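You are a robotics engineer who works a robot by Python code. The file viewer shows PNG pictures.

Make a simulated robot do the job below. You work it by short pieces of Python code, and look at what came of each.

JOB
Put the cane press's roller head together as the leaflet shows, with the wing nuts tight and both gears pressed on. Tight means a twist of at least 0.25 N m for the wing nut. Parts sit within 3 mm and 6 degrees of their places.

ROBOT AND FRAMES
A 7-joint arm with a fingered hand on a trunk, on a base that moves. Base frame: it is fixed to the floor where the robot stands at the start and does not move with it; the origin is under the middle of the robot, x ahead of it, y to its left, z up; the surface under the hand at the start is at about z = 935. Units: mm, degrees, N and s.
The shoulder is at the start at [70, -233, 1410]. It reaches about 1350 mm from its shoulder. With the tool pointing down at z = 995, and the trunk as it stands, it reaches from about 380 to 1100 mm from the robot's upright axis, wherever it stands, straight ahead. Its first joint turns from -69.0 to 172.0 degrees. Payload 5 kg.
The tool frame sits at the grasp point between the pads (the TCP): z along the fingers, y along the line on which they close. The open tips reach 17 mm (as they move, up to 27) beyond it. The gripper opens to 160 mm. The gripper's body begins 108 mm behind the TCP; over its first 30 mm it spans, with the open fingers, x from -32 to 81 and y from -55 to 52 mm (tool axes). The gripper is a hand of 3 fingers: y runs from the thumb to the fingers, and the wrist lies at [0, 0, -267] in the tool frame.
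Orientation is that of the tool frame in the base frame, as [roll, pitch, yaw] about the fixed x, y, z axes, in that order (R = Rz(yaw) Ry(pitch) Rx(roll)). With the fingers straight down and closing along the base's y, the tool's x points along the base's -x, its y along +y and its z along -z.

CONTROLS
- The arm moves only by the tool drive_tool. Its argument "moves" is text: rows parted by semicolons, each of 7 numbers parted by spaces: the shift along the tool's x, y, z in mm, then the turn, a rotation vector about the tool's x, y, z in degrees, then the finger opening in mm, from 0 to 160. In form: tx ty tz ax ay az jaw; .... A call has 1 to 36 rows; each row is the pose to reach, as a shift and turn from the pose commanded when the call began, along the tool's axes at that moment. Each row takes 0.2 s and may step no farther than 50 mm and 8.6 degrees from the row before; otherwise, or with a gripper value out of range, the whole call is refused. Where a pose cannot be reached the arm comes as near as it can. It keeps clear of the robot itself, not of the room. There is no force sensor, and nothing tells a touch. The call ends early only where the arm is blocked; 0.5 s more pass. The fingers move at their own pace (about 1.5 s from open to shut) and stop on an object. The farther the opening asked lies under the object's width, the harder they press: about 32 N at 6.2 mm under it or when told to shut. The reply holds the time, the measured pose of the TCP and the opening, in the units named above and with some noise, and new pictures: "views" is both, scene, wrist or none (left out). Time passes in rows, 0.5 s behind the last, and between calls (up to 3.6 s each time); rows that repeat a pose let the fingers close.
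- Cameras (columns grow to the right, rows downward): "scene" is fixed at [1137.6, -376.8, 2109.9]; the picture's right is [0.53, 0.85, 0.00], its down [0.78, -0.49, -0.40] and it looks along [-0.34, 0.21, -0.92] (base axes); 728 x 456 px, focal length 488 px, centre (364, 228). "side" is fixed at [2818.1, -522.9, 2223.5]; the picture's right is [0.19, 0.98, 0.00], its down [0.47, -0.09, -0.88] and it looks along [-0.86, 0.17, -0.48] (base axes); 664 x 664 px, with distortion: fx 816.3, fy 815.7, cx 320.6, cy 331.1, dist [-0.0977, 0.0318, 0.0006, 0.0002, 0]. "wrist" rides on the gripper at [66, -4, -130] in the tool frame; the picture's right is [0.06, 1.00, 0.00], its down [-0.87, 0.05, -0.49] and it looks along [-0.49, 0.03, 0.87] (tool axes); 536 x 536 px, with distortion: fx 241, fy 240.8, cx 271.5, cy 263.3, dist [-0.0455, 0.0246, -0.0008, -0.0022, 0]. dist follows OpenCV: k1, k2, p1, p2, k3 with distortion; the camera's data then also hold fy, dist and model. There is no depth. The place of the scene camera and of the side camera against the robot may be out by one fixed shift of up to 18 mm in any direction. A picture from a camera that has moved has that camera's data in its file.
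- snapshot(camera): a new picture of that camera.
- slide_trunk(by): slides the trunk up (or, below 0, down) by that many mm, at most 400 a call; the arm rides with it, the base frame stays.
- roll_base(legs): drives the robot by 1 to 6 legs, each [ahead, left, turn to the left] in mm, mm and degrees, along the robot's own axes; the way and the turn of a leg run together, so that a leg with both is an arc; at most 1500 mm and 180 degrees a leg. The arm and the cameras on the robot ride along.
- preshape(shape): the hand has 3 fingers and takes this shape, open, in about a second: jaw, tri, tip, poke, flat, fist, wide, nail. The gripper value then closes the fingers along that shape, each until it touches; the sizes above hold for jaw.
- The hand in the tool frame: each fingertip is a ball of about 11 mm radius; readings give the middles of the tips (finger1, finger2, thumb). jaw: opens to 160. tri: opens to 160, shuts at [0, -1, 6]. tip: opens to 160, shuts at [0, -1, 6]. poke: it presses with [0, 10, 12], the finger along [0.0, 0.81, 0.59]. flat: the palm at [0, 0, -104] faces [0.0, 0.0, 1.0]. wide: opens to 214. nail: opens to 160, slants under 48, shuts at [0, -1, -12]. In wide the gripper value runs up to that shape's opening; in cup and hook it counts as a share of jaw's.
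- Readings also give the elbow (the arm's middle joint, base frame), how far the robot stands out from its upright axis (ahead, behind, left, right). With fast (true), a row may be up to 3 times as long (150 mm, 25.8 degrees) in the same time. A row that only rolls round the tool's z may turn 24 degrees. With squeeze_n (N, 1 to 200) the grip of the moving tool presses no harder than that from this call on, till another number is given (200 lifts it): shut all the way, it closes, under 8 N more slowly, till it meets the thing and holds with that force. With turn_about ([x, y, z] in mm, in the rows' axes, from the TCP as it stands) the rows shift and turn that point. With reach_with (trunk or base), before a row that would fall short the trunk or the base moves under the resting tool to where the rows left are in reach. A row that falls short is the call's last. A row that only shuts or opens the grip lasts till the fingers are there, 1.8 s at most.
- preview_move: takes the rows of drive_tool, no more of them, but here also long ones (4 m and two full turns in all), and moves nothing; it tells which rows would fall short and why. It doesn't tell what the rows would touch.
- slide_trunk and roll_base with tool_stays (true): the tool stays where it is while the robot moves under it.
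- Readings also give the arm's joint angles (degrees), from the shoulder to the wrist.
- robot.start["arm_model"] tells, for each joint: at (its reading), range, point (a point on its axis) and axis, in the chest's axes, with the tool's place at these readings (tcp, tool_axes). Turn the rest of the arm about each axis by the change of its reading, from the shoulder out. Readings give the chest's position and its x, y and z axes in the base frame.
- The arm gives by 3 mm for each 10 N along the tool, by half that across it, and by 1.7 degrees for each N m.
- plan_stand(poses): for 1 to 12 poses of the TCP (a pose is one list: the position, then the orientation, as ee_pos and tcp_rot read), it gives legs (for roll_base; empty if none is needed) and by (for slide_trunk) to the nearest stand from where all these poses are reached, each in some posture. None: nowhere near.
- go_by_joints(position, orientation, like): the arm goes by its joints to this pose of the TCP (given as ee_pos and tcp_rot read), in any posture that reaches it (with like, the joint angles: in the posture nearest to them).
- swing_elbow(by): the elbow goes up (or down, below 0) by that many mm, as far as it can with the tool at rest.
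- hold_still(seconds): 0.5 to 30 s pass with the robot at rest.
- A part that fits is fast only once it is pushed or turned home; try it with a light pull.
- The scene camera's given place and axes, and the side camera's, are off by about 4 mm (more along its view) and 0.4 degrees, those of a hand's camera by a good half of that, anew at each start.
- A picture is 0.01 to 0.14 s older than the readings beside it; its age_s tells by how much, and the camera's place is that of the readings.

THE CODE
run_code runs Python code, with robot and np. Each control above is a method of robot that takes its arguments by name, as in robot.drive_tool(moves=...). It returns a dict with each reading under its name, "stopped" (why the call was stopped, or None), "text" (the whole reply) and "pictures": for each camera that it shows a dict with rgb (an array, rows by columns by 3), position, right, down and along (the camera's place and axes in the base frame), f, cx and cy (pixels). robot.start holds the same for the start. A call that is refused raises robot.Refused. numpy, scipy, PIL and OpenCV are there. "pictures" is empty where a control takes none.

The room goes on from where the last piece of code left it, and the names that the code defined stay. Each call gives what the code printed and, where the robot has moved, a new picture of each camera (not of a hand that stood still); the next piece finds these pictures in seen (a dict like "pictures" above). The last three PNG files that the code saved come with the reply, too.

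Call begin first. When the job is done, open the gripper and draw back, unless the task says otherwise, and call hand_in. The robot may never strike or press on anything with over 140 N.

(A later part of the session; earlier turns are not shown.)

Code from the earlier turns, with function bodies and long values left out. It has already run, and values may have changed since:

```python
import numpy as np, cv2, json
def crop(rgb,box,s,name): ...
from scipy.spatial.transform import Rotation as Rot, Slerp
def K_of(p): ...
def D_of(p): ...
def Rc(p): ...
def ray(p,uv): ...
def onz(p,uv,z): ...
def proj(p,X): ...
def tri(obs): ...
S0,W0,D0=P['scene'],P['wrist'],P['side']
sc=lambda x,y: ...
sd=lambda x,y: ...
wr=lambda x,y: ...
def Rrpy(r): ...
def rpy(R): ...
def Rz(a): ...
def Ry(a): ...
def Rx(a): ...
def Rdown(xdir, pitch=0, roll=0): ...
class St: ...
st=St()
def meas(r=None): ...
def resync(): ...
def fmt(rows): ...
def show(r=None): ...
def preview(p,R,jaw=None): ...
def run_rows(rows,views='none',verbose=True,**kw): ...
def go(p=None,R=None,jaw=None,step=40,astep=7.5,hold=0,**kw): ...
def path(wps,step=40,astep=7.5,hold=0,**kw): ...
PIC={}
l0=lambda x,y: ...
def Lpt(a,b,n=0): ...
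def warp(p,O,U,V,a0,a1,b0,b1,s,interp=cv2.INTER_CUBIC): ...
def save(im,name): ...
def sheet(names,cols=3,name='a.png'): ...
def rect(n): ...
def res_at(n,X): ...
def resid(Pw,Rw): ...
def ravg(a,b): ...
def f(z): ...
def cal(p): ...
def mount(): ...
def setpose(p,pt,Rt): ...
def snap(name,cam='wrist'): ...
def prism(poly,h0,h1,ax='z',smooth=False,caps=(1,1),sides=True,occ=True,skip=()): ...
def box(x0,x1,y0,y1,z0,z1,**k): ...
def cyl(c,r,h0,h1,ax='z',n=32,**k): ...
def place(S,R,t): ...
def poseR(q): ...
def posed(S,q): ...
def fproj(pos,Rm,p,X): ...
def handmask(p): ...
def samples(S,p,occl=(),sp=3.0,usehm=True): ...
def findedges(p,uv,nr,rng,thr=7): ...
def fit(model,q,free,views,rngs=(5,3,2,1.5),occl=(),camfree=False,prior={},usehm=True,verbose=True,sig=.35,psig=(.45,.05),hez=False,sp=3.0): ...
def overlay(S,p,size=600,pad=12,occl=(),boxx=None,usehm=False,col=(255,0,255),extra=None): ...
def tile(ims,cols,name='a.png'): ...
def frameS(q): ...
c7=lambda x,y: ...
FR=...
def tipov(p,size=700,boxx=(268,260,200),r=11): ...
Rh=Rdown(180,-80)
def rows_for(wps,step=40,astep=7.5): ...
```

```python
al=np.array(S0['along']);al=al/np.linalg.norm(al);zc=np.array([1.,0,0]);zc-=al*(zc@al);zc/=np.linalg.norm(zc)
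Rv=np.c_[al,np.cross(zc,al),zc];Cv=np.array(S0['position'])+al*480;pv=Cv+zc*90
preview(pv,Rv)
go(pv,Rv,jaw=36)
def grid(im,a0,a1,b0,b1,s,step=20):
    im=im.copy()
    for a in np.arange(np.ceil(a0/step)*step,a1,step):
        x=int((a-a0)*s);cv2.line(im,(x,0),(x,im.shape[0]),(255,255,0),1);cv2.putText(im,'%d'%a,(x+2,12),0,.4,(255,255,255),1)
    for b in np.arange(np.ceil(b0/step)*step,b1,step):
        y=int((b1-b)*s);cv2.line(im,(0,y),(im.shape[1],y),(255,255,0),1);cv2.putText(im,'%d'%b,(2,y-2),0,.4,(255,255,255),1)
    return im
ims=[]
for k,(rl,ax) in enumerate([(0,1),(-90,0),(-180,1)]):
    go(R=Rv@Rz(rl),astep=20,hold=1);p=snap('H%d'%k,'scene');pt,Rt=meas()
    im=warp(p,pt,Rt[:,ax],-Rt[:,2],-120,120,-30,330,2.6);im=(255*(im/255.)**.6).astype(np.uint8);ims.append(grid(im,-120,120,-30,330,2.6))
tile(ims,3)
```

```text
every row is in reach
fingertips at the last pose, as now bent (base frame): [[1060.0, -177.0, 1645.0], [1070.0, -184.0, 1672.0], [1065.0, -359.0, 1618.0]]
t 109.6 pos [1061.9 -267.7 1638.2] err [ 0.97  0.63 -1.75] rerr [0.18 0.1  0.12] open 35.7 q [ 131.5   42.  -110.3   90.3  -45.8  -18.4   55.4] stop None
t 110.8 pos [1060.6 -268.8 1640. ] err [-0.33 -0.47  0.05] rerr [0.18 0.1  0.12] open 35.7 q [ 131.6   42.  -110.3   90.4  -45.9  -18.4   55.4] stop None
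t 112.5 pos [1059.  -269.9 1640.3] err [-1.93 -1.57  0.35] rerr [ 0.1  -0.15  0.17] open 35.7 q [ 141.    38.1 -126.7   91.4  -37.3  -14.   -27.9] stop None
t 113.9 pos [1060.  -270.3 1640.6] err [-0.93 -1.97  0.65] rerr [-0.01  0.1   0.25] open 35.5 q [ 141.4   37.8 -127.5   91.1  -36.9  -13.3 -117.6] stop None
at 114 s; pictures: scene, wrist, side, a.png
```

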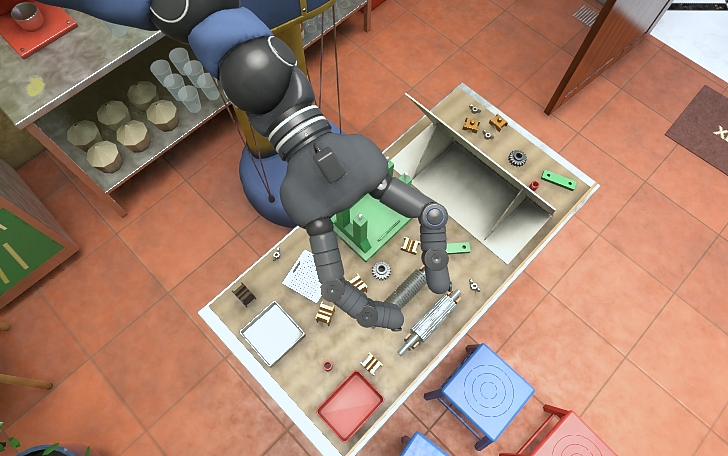

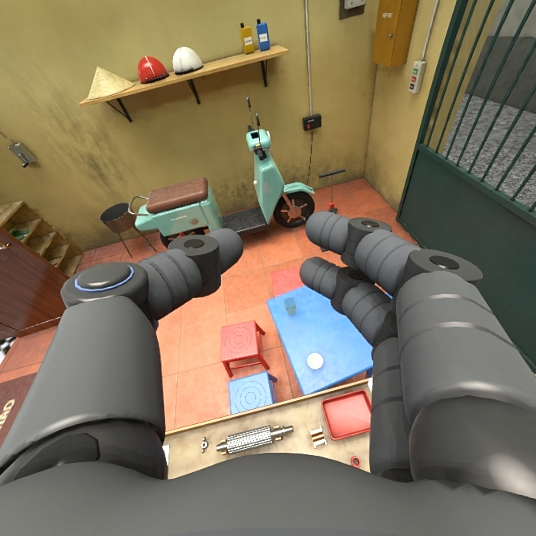

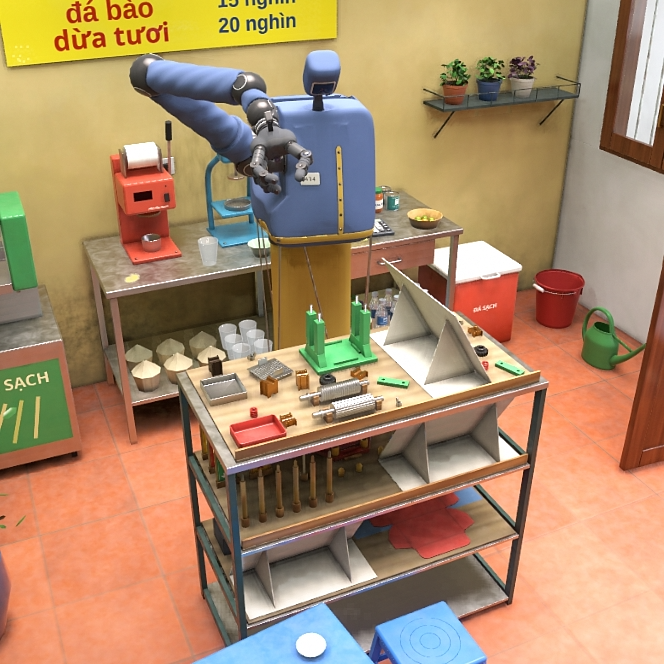

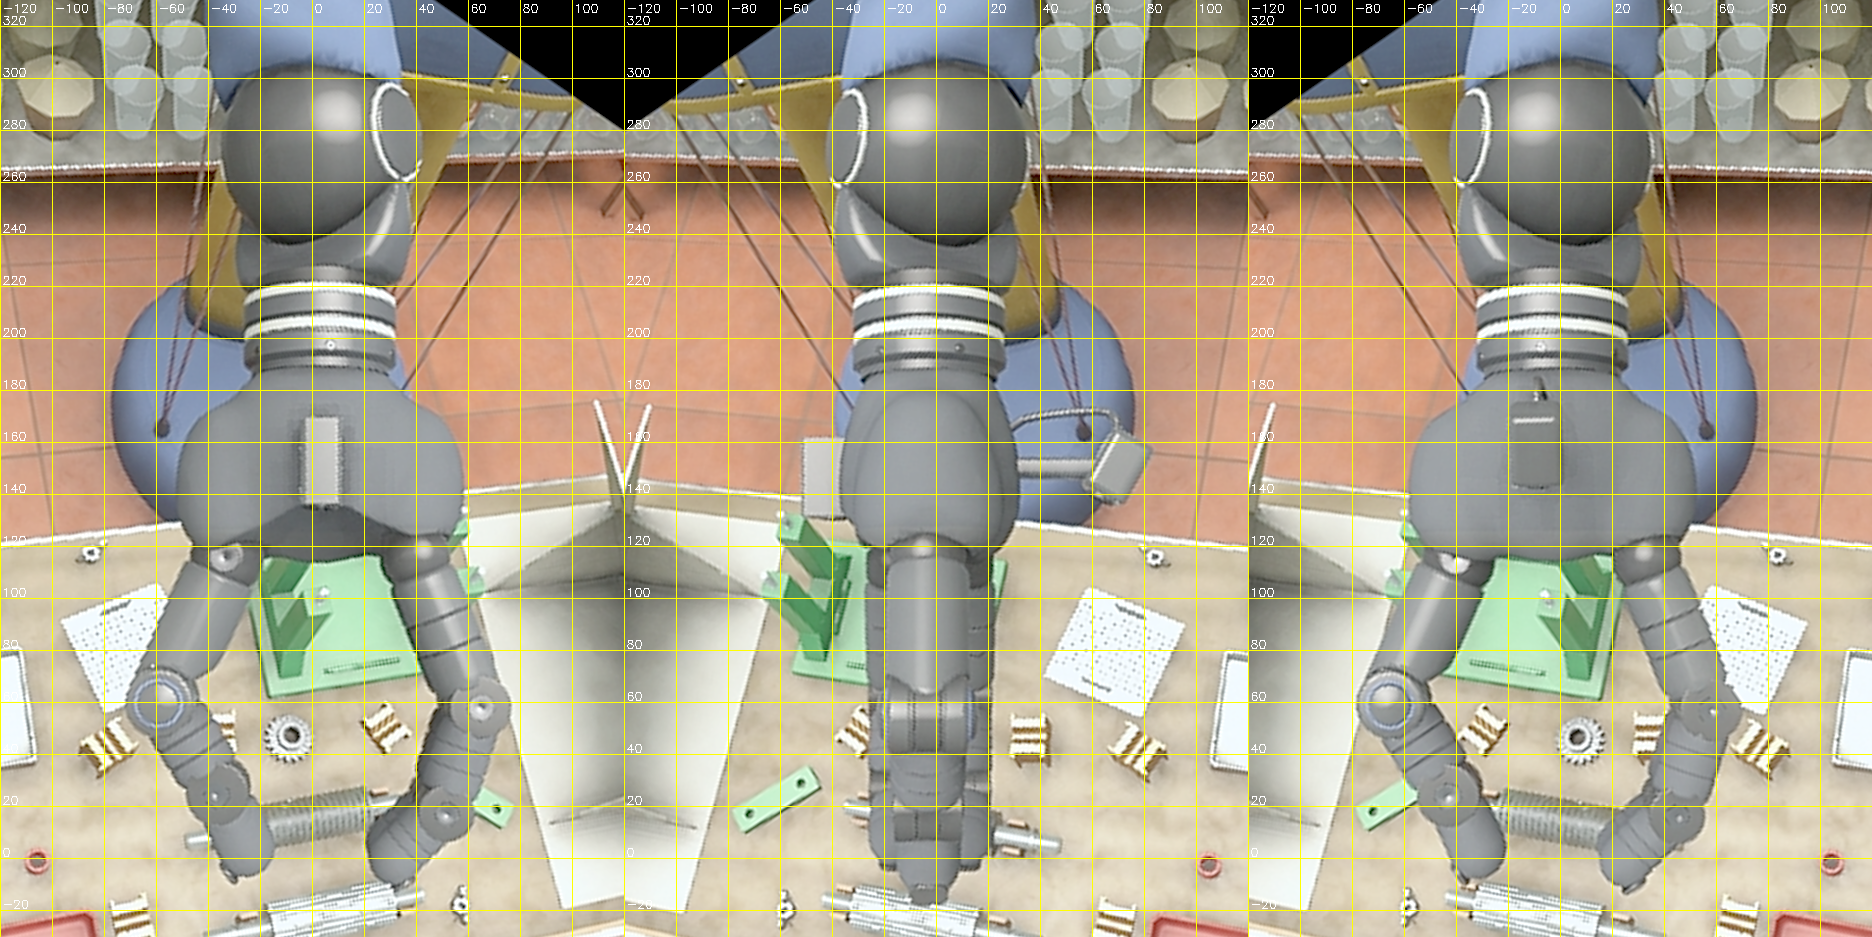

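```python
go(R=Rv@Rz(-90),astep=20,verbose=False);go(R=Rv,astep=20,verbose=False)
go([850,-400,1250],Rdown(193),jaw=160)
go([900,-400,1090],Rdown(193),hold=1);snap('T4')
def ortho(n,c,z,hw,s=5,yaw=0,step=20):
    p=PIC[n] if isinstance(n,str) else n;R=Rz(yaw)
    # picture: right = -y, up = +x (as the robot sees it)
    im=warp(p,np.array([c[0],c[1],z]),-R[:,1],R[:,0],-hw,hw,-hw,hw,s)
    return grid(im,-hw,hw,-hw,hw,s,step) if step else im
tile([ortho(n,(850,-440),970,90,4) for n in('T0','T2','T3','T4')],2)
tile([ortho(n,(770,-305),953,90,4) for n in('T0','T2','T3','F2')],2,'b.png')
```

```text
t 119.8 pos [ 849.8 -402.3 1249.6] err [-0.2 -2.3 -0.4] rerr [ 0.17  0.14 -0.  ] open 158.3 q [ 126.9   39.5 -129.4   86.   -78.1   28.2   26.7] stop None
t 122.0 pos [ 898.3 -401.6 1092.1] err [-1.7 -1.6  2.1] rerr [ 0.07  0.12 -0.  ] open 158.3 q [ 114.2   36.9 -131.    79.5  -67.9   23.2   27.3] stop None
at 122 s; pictures: scene, wrist, side, a.png, b.png
```

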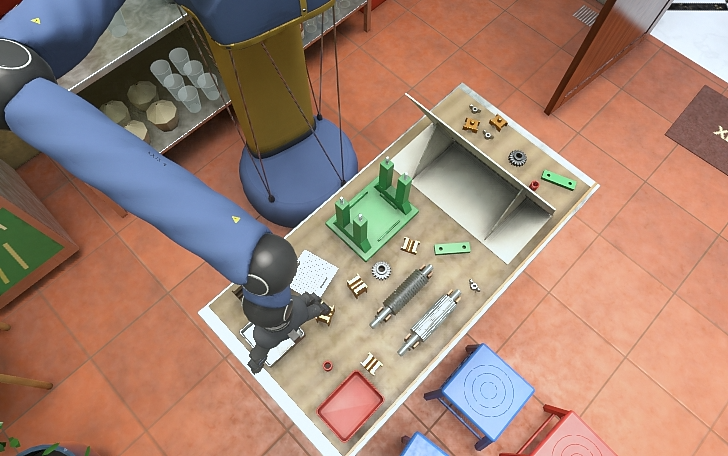

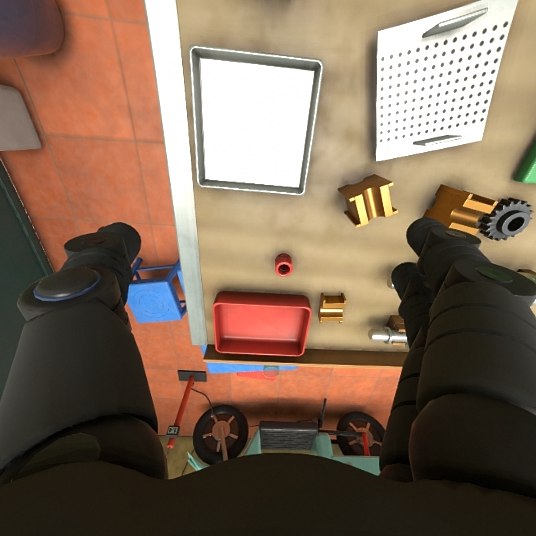

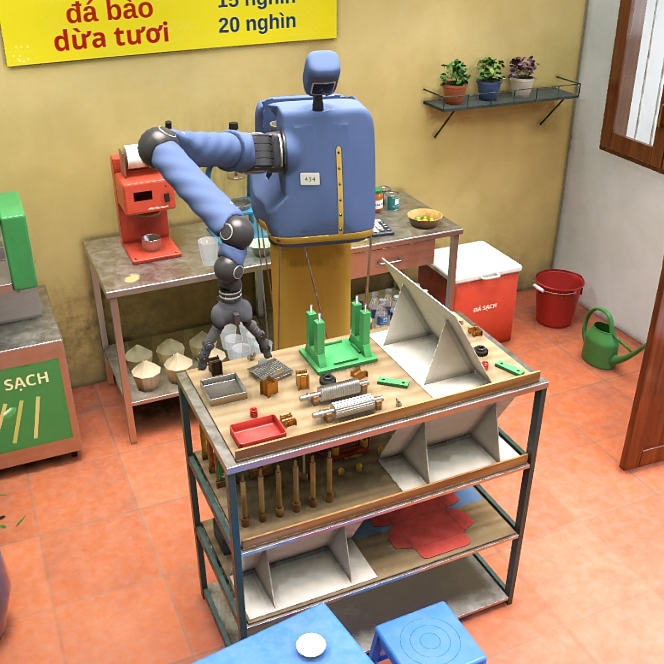

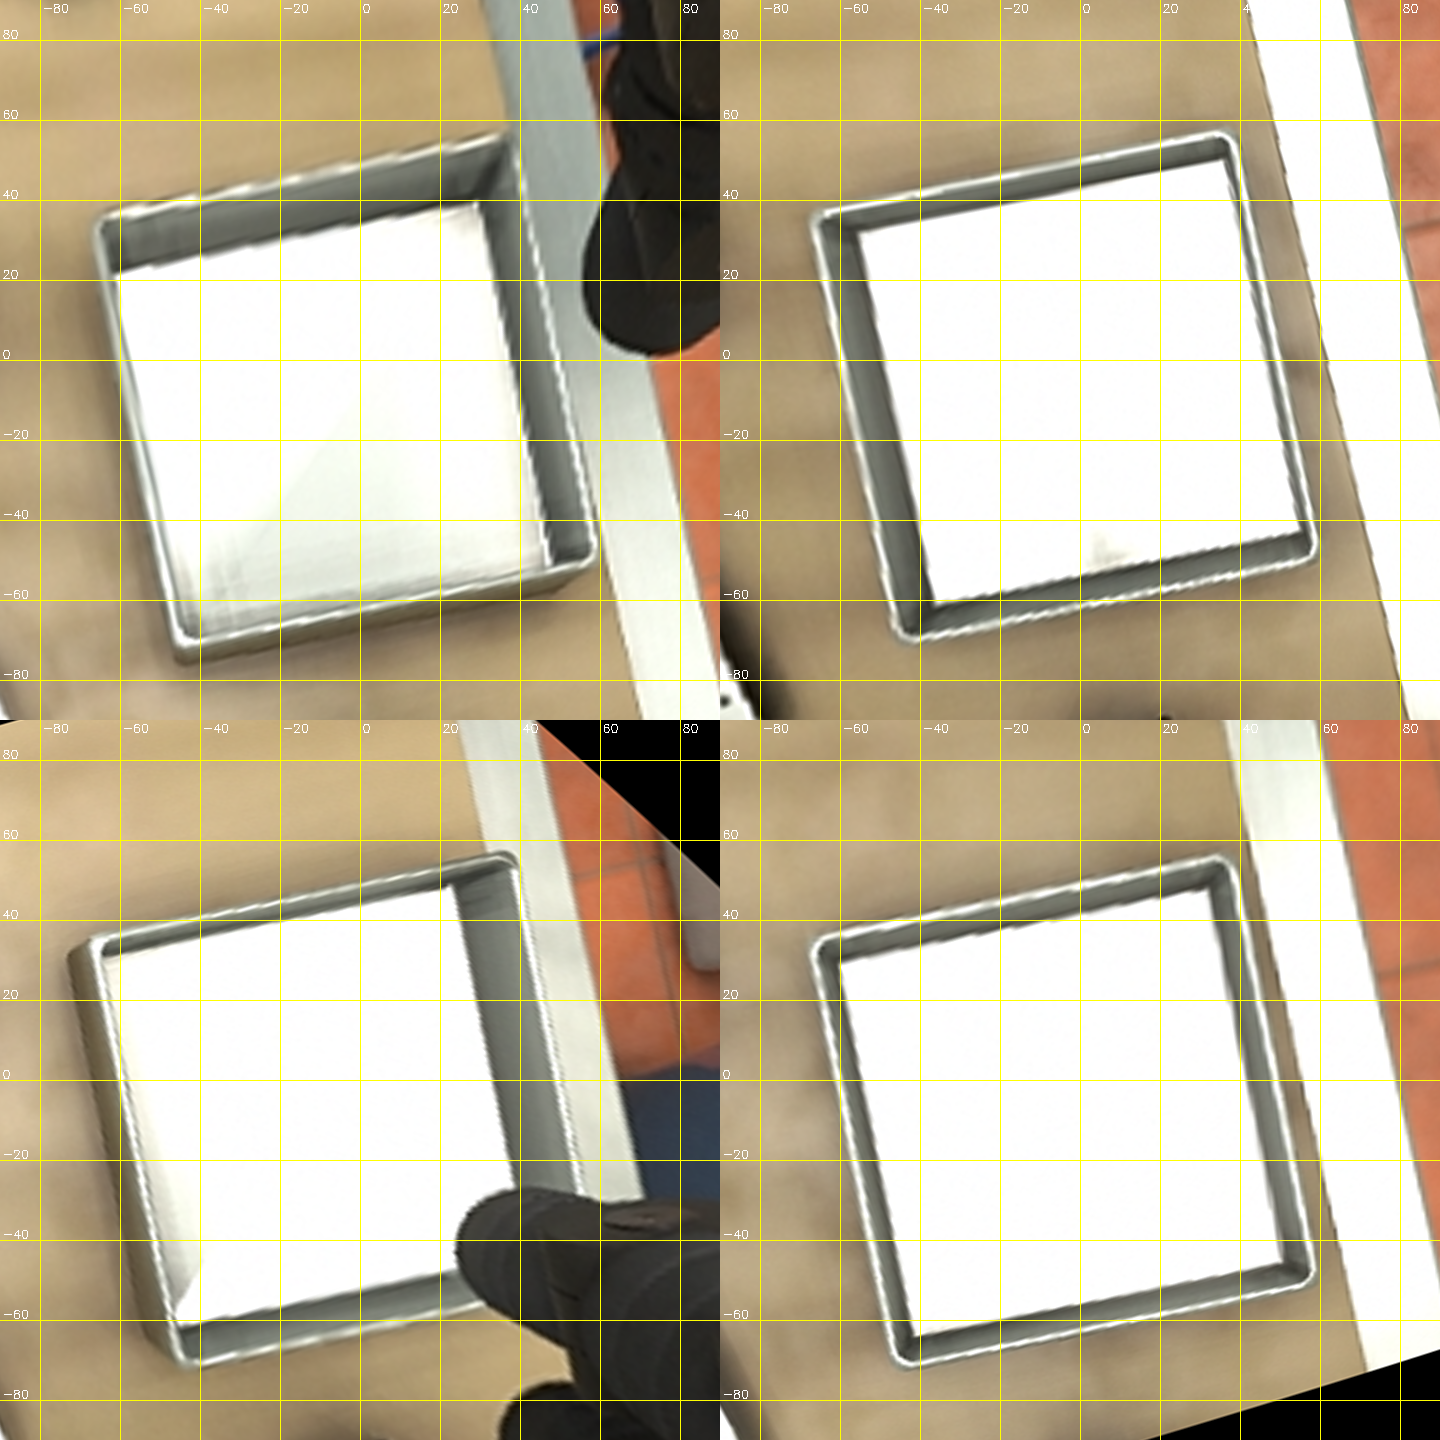

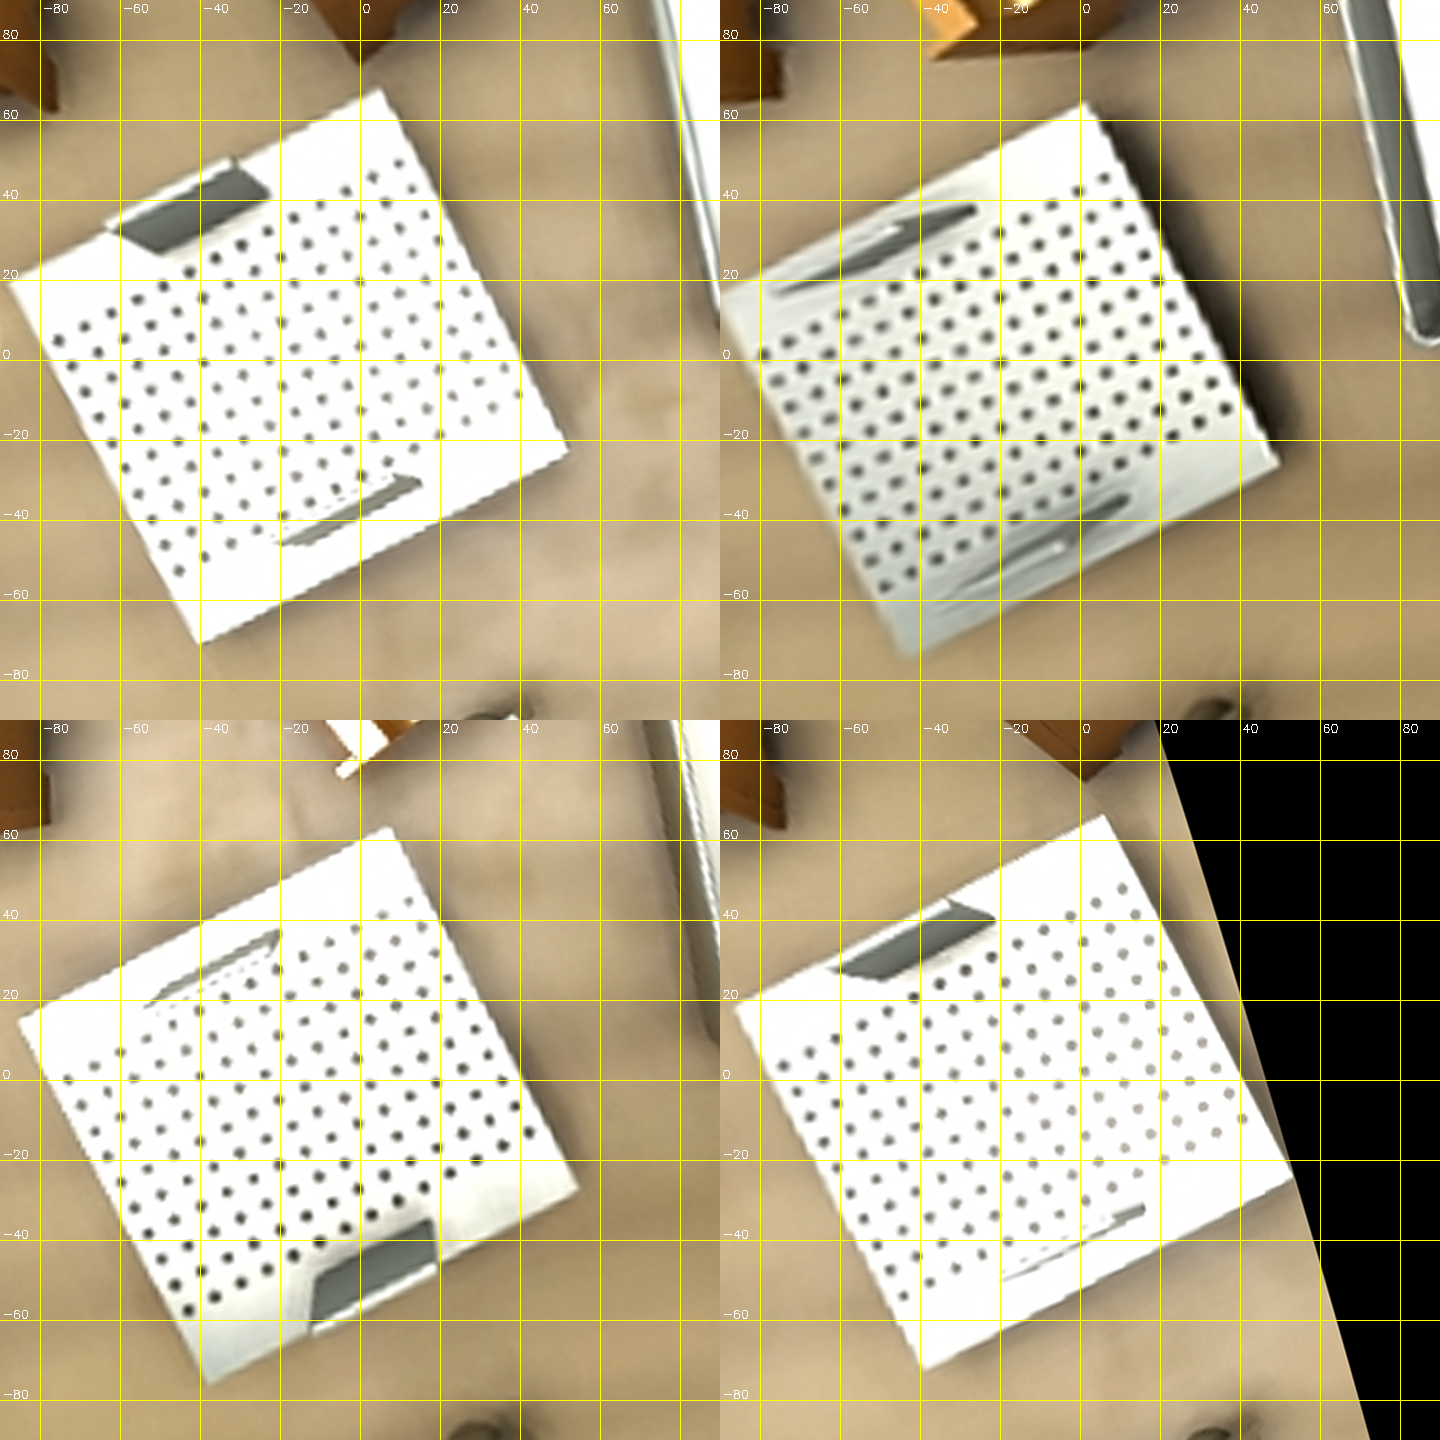

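```python
def trayS(q):
    a,b,h,w=q['a'],q['b'],q['h'],q['w'];c=4
    S=[]
    for s_ in(-1,1):
        x0,x1=sorted([s_*a,s_*(a-w)]);S.append(box(x0,x1,-b+c,b-c,0,h,caps=(0,1),sides=False,skip=[(1,0),(1,2),(1,3 if s_>0 else 1)]))
        y0,y1=sorted([s_*b,s_*(b-w)]);S.append(box(-a+c,a-c,y0,y1,0,h,caps=(0,1),sides=False,skip=[(1,1),(1,3),(1,0 if s_>0 else 2)]))
    S.append(box(-a+q['wi'],a-q['wi'],-b+q['wi'],b-q['wi'],0,q['fl'],caps=(0,1),sides=False))
    return posed(S,q)
TR=dict(x=843,y=-435.7,z=947,yaw=11.5,a=54,b=54,h=23,w=2,wi=3,fl=3)
TR=fit(trayS,TR,['x','y','yaw','a','b','h','wi','fl'],['T0','T2','T3','T4','M3','M4','M5'],rngs=(3,2,1.5),camfree=True)
tile([overlay(trayS(TR),v,500) for v in fit.views[:6]],3)
def sieveS(q):
    S=[box(-q['a'],q['a'],-q['b'],q['b'],-1.5,0,caps=(0,1),sides=False)]
    for s_ in(-1,1):
        x0,x1=sorted([s_*(q['tx']-q['tt']),s_*(q['tx']+q['tt'])]);S.append(box(x0,x1,-q['tw'],q['tw'],0,q['th']))
    return posed(S,q)
SV=dict(x=766,y=-288,z=957,yaw=27.5,a=50,b=51,tx=40,tt=1.5,tw=16,th=20)
SV=fit(sieveS,SV,['x','y','z','yaw','a','b','tx','tw','th'],['T0','T2','T3','T4','F2','F0','M4','M5','M6'],rngs=(4,3,2,1.5),camfree=True)
tile([overlay(sieveS(SV),v,500) for v in fit.views[:6]],3,'b.png')
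def ribS(q):
    S=[]
    for s_ in(-1,1):
        x0,x1=sorted([s_*q['rx0'],s_*q['rx1']]);S.append(box(x0,x1,-q['rl'],q['rl'],0,q['rh']))
        y0,y1=sorted([s_*q['ry0'],s_*q['ry1']]);S.append(box(-q['rm'],q['rm'],y0,y1,0,q['rh']))
    return posed(S,FR)
tile([ortho(n,(FR['x'],FR['y']),FR['z'],80,4.5,FR['yaw'],10) for n in('F4','F6','F1','F9')],2,'c.png')
```

```text
n 1417 med 0.22 x=842.57(0.22) y=-436.60(0.22) yaw=11.51(0.04) a=54.47(0.11) b=54.05(0.11) h=20.34(0.53) wi=3.11(0.06) fl=3.72(0.59) 
n 1696 med 0.24 x=766.67(0.18) y=-290.00(0.22) z=959.57(0.51) yaw=27.62(0.04) a=50.07(0.09) b=51.07(0.09) tx=39.65(0.08) tw=15.34(0.10) th=21.70(0.20)
at 122 s; pictures: a.png, b.png, c.png
```

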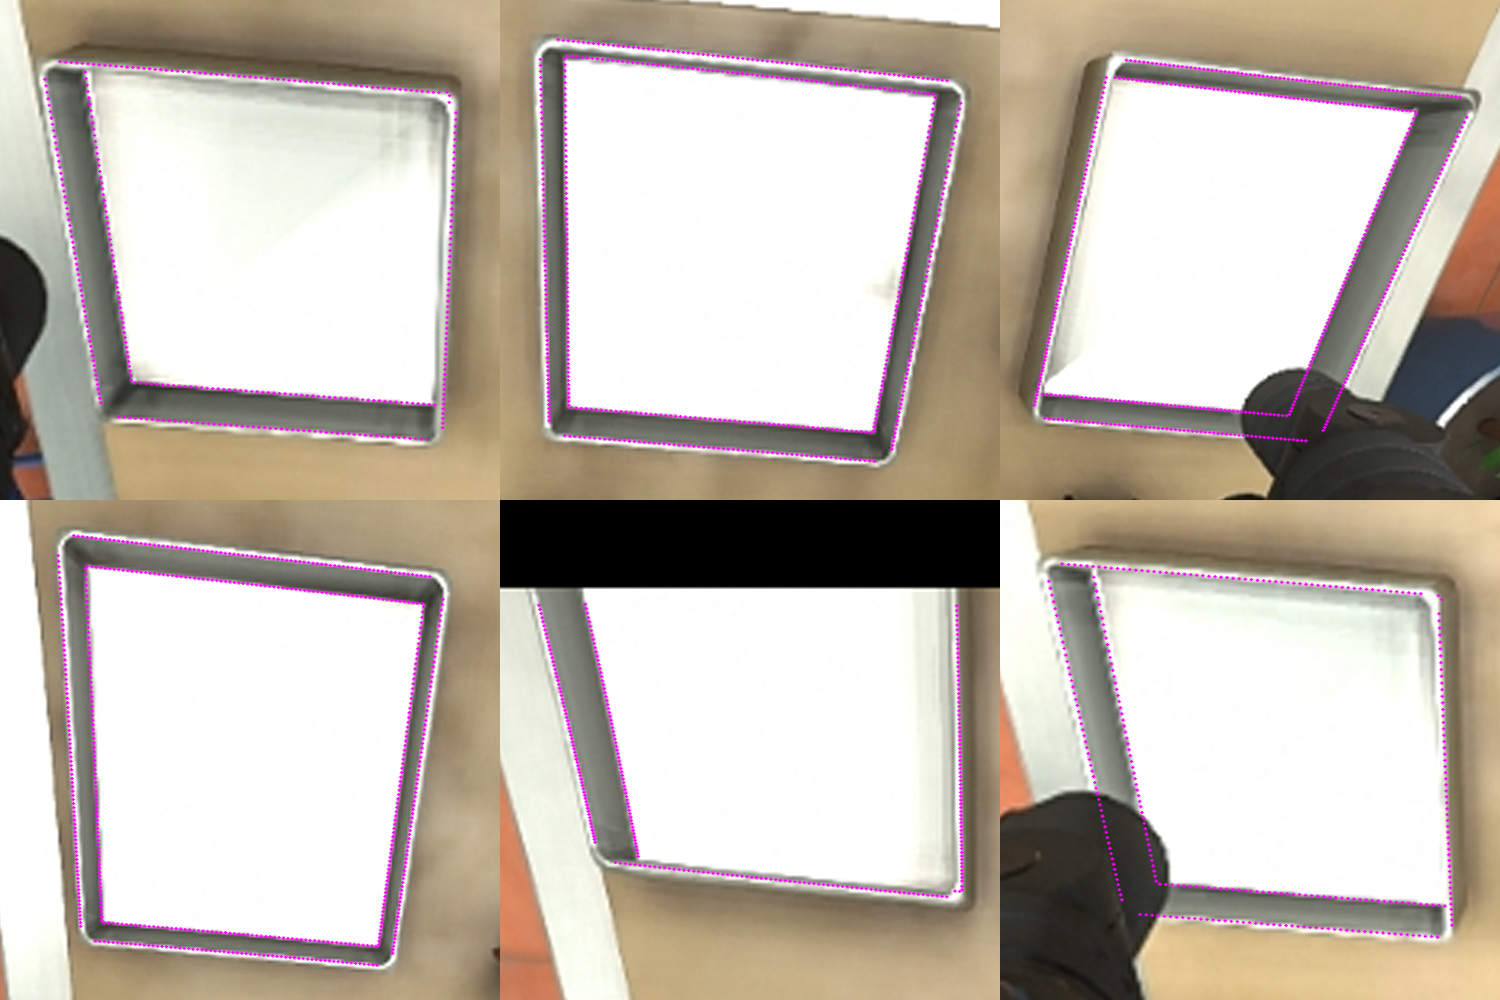

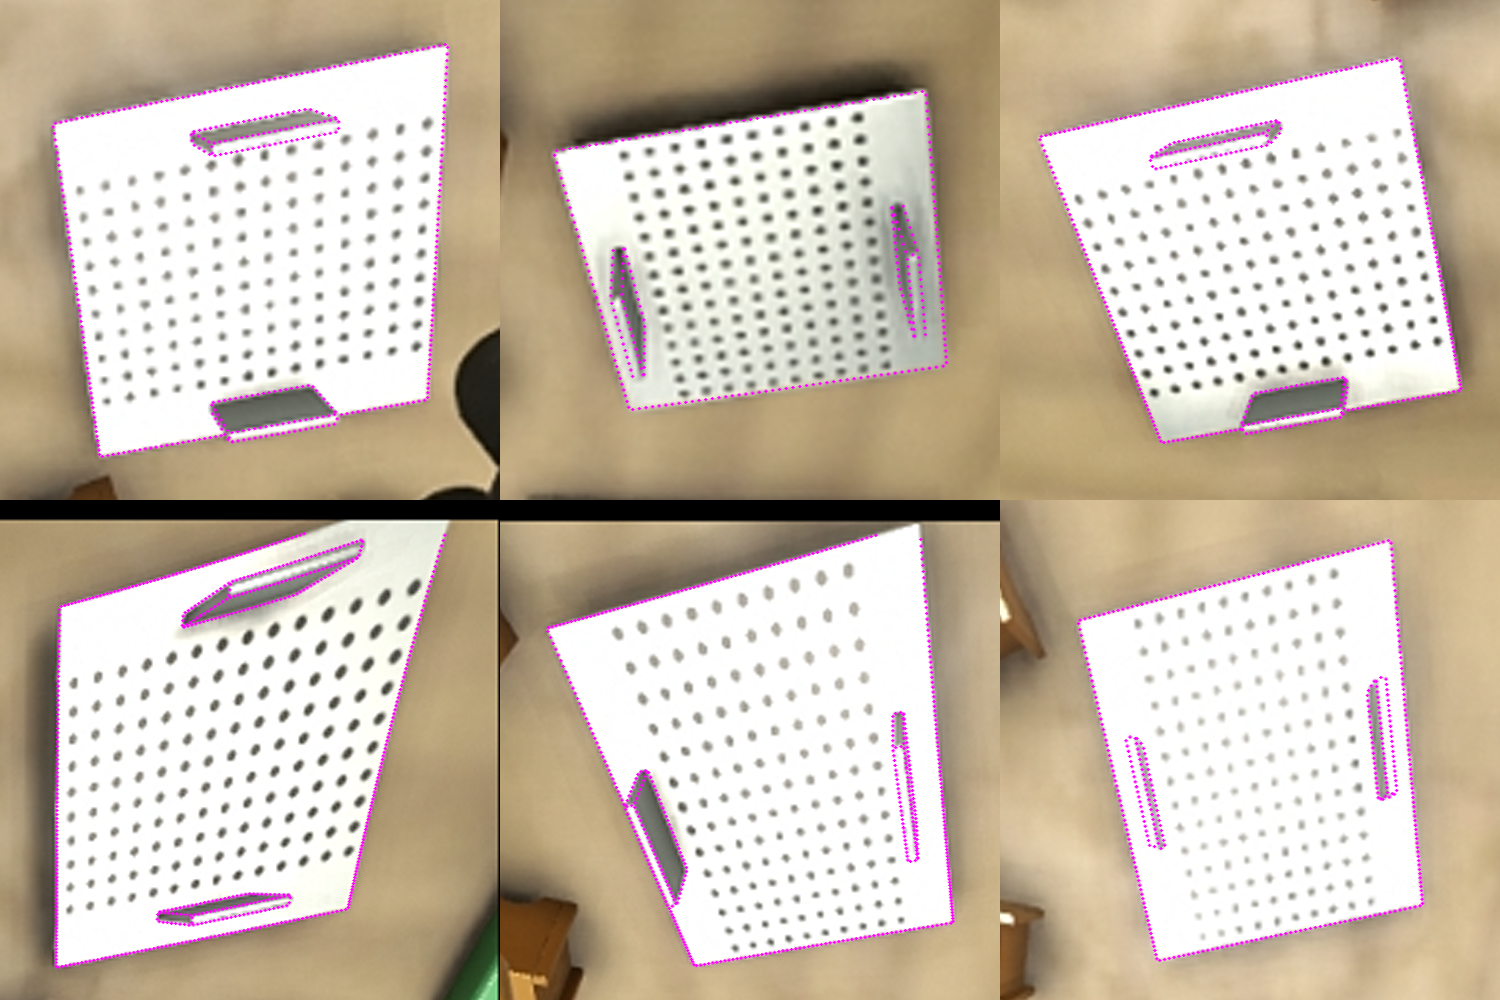

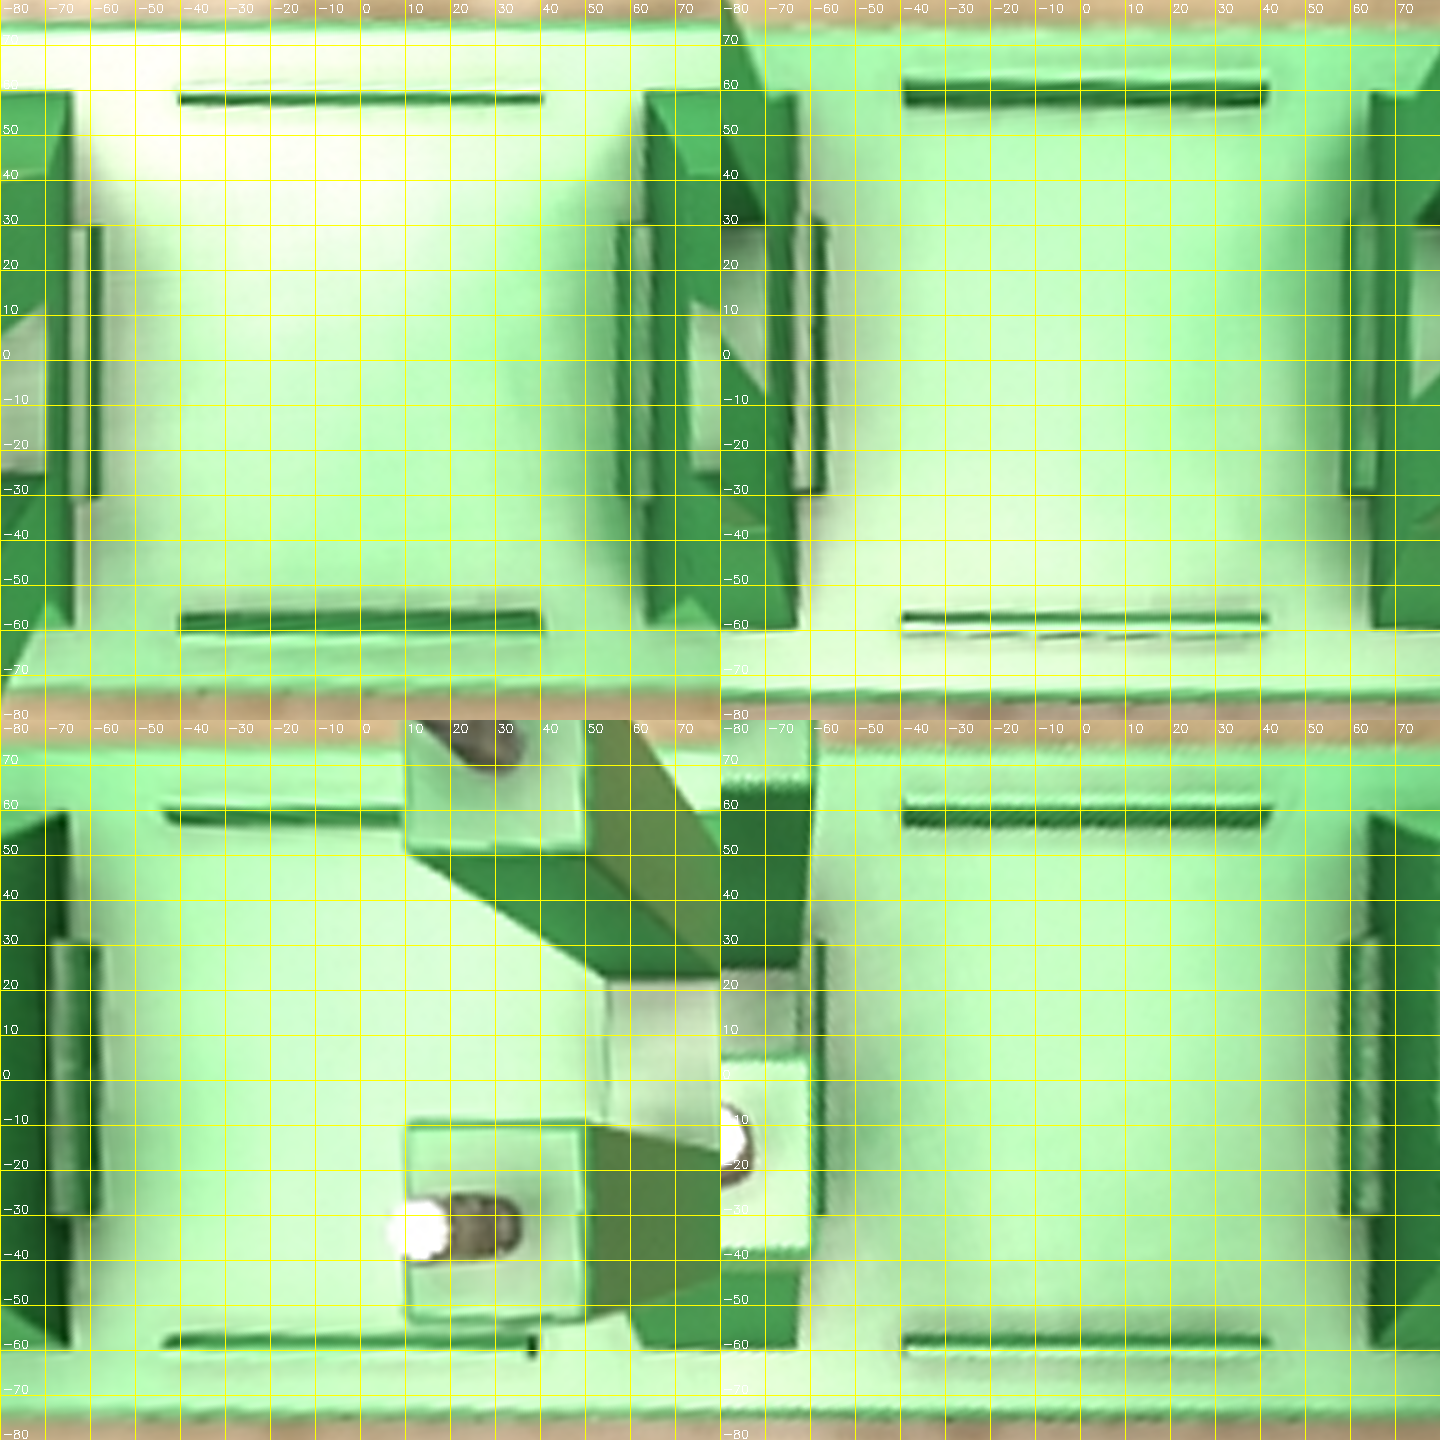

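```python
def floorS(q): return posed([box(-q['a'],q['a'],-q['b'],q['b'],0,q['fl'],caps=(0,1),sides=False)],q)
for vs in (['T2'],['T4'],['T2','T4','T3','T0']):
    q=fit(floorS,dict(TR,a=51.3,b=51),['x','y','yaw','a','b'],vs,rngs=(2,1.5),occl=[dict(s,E=[]) for s in trayS(TR)[:4]])
def rimS(q): return posed([box(-q['a'],q['a'],-q['b'],q['b'],0,q['h'],caps=(0,1),sides=False)],q)
for n in ['T2','T4']:
    im=ortho(n,(TR['x'],TR['y']),968,65,10,TR['yaw'],0).astype(float).mean(-1)
    for pr,nm in((im[350:950].mean(0),'y'),(im[:,350:950].mean(1),'x')):
        print(n,nm,np.round(pr[60:170:5]).astype(int),np.round(pr[::-1][60:170:5]).astype(int))
print(59-np.arange(22)*.5)
q=fit(ribS,dict(rx0=56.5,rx1=60,ry0=57.5,ry1=61,rl=40,rm=30,rh=6),['rx0','ry0','rh'],['F4','F6','F1','F9','F7','F5','F3','F8'],rngs=(1.5,1),occl=frameS(FR))
```

```text
n 138 med 0.22 x=843.44(0.08) y=-436.23(0.09) yaw=11.51(0.11) a=51.44(0.08) b=50.53(0.09) 
n 148 med 0.21 x=842.33(0.07) y=-436.20(0.08) yaw=11.44(0.10) a=51.41(0.07) b=50.70(0.08) 
n 429 med 0.41 x=842.39(0.05) y=-436.38(0.06) yaw=11.42(0.07) a=51.34(0.05) b=50.78(0.06) 
T2 y [138 138 137 135 131 128 137 168 211 232 211 166 128 113 112 114 114 112 109 106 102  99] [143 141 139 138 137 137 136 132 127 151 216 251 224 165 120 107 125 164 221 253 255 255]
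T2 x [137 134 131 132 155 202 235 218 166 123 107 107 106 104 100  94  85  76  77 111 185 244] [120 119 118 117 115 111 107 118 164 220 225 175 125 109 108 108 106 103 100  96  89  79]
T4 y [136 133 131 129 125 128 150 197 243 245 200 147 120 113 110 106  99  89  84 106 165 229] [126 123 126 127 126 126 124 121 124 149 201 245 244 198 148 124 121 122 120 117 113 109]
T4 x [132 131 129 126 120 119 141 191 239 241 195 142 115 111 112 111 109 105  99  90  82  94] [131 130 129 128 125 116 141 222 244 175 127 123 124 120 114 107 102  98  92  88 105 180]
[59.  58.5 58.  57.5 57.  56.5 56.  55.5 55.  54.5 54.  53.5 53.  52.5 52.  51.5 51.  50.5 50.  49.5 49.  48.5]
n 1529 med 0.46 rx0=56.22(0.05) ry0=56.91(0.06) rh=2.71(0.19)
at 122 s; pictures: none, as the robot has not moved
```

```python
ZT=948.
TR=fit(trayS,dict(TR,x=842.7,y=-436.3,yaw=11.45,a=55,b=54,z=ZT,h=20,wi=3.5,fl=3),['h'],['T2','T4'],rngs=(1.5,))
st.off=np.zeros(3);st.roff=np.eye(3)
def toolfrom(v):
    t,r=mount();Rt=Rc(v)@r.T;return np.array(v['position'])-Rt@t,Rt
def loc(S=None,name='cur',rngs=(3,2,1.5),occl=(),verbose=False,psig=(.5,.05)):
    p=snap(name)
    if S is not None:
        fit(lambda q:S,{},[],[p],rngs=rngs,camfree=True,occl=occl,verbose=verbose,psig=psig);setpose(p,*toolfrom(fit.views[0]))
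        if verbose: print('vis-read',fit.cp[0])
    pt,Rt=p['tool'];st.off=pt-st.p;st.roff=Rt@st.R.T;return p
def aim(p=None,R=None,jaw=None,**kw):
    # go to a true pose, allowing for the last measured offset
    if p is None: p=st.p+st.off
    if R is None: R=st.roff@st.R
    st.want=(np.array(p,float),R)
    return go(np.array(p,float)-st.off,st.roff.T@R,jaw,**kw)
def err(p=None):
    p=p or PIC['cur'];pt,Rt=p['tool'];return np.r_[pt-st.want[0],np.degrees(Rot.from_matrix(Rt@st.want[1].T).as_rotvec())]
def servo(p,R,S=None,n=3,tol=.5,rtol=.25,occl=(),**kw):
    for i in range(n):
        aim(p,R,verbose=False,hold=1,**kw)
        if st.fail: return
        loc(S,occl=occl);e=err();print(' err',e)
        if np.abs(e[:3]).max()<tol and np.abs(e[3:]).max()<rtol: break
Rg=Rdown(191.45)
go([TR['x'],TR['y'],1030],Rg,jaw=132)
servo([TR['x'],TR['y'],1000],Rg,trayS(TR))
tile([overlay(trayS(TR),'cur',700,usehm=True)],1)
```

```text
n 588 med 0.50 h=19.41(0.19) 
t 123.1 pos [ 843.5 -439.3 1029.5] err [ 0.8 -3.  -0.5] rerr [-0.12  0.08  0.25] open 131.6 q [ 110.8   44.6 -128.5   87.1  -67.2   15.5   29. ] stop None
 err [-0.45 -2.94 -1.73  0.03  0.12  0.27]
 err [ 0.37  1.13  0.87 -0.21 -0.22 -0.22]
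 err [ 0.45 -0.23  0.19  0.2   0.25  0.23]
at 126 s; pictures: scene, wrist, side, a.png
```

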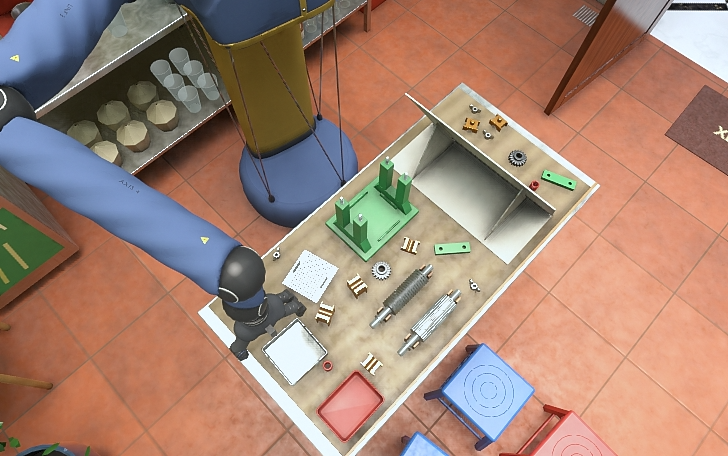

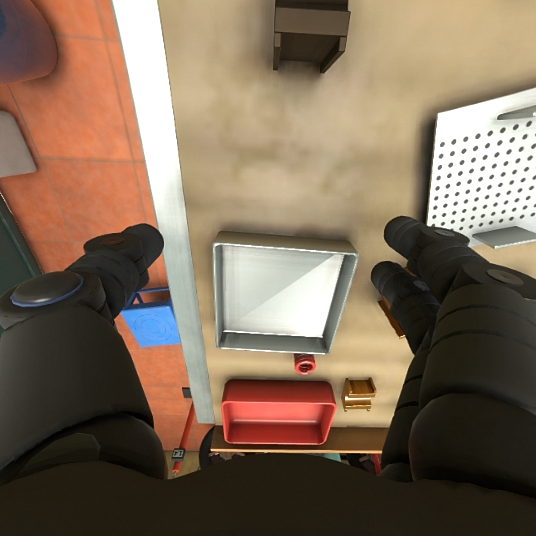

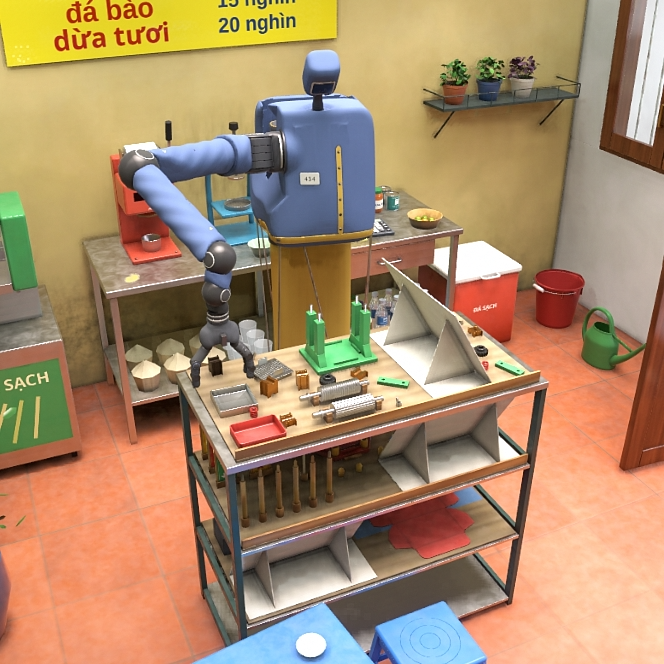

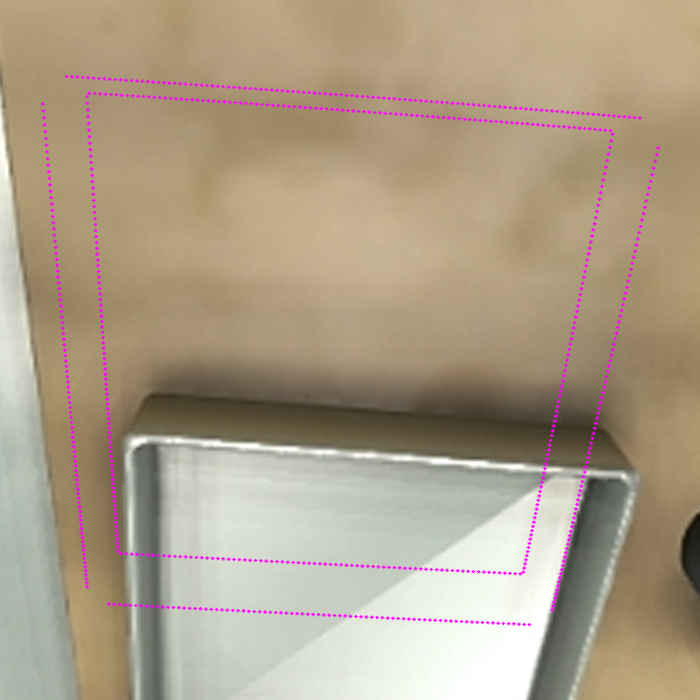

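```python
st.last=robot.hold_still(seconds=2)
p=loc(None,'T5');s1=snap('S1','scene')
a=np.asarray(S0['rgb']);b=np.asarray(s1['rgb'])
save(cv2.resize(np.hstack([a[230:440,200:420],b[230:440,200:420]]),None,fx=3.4,fy=3.4,interpolation=cv2.INTER_CUBIC),'b.png')
tile([ortho('T5',(910,-420),968,100,5)],1)
```

```text
at 128 s; pictures: scene, wrist, side, b.png, a.png
```

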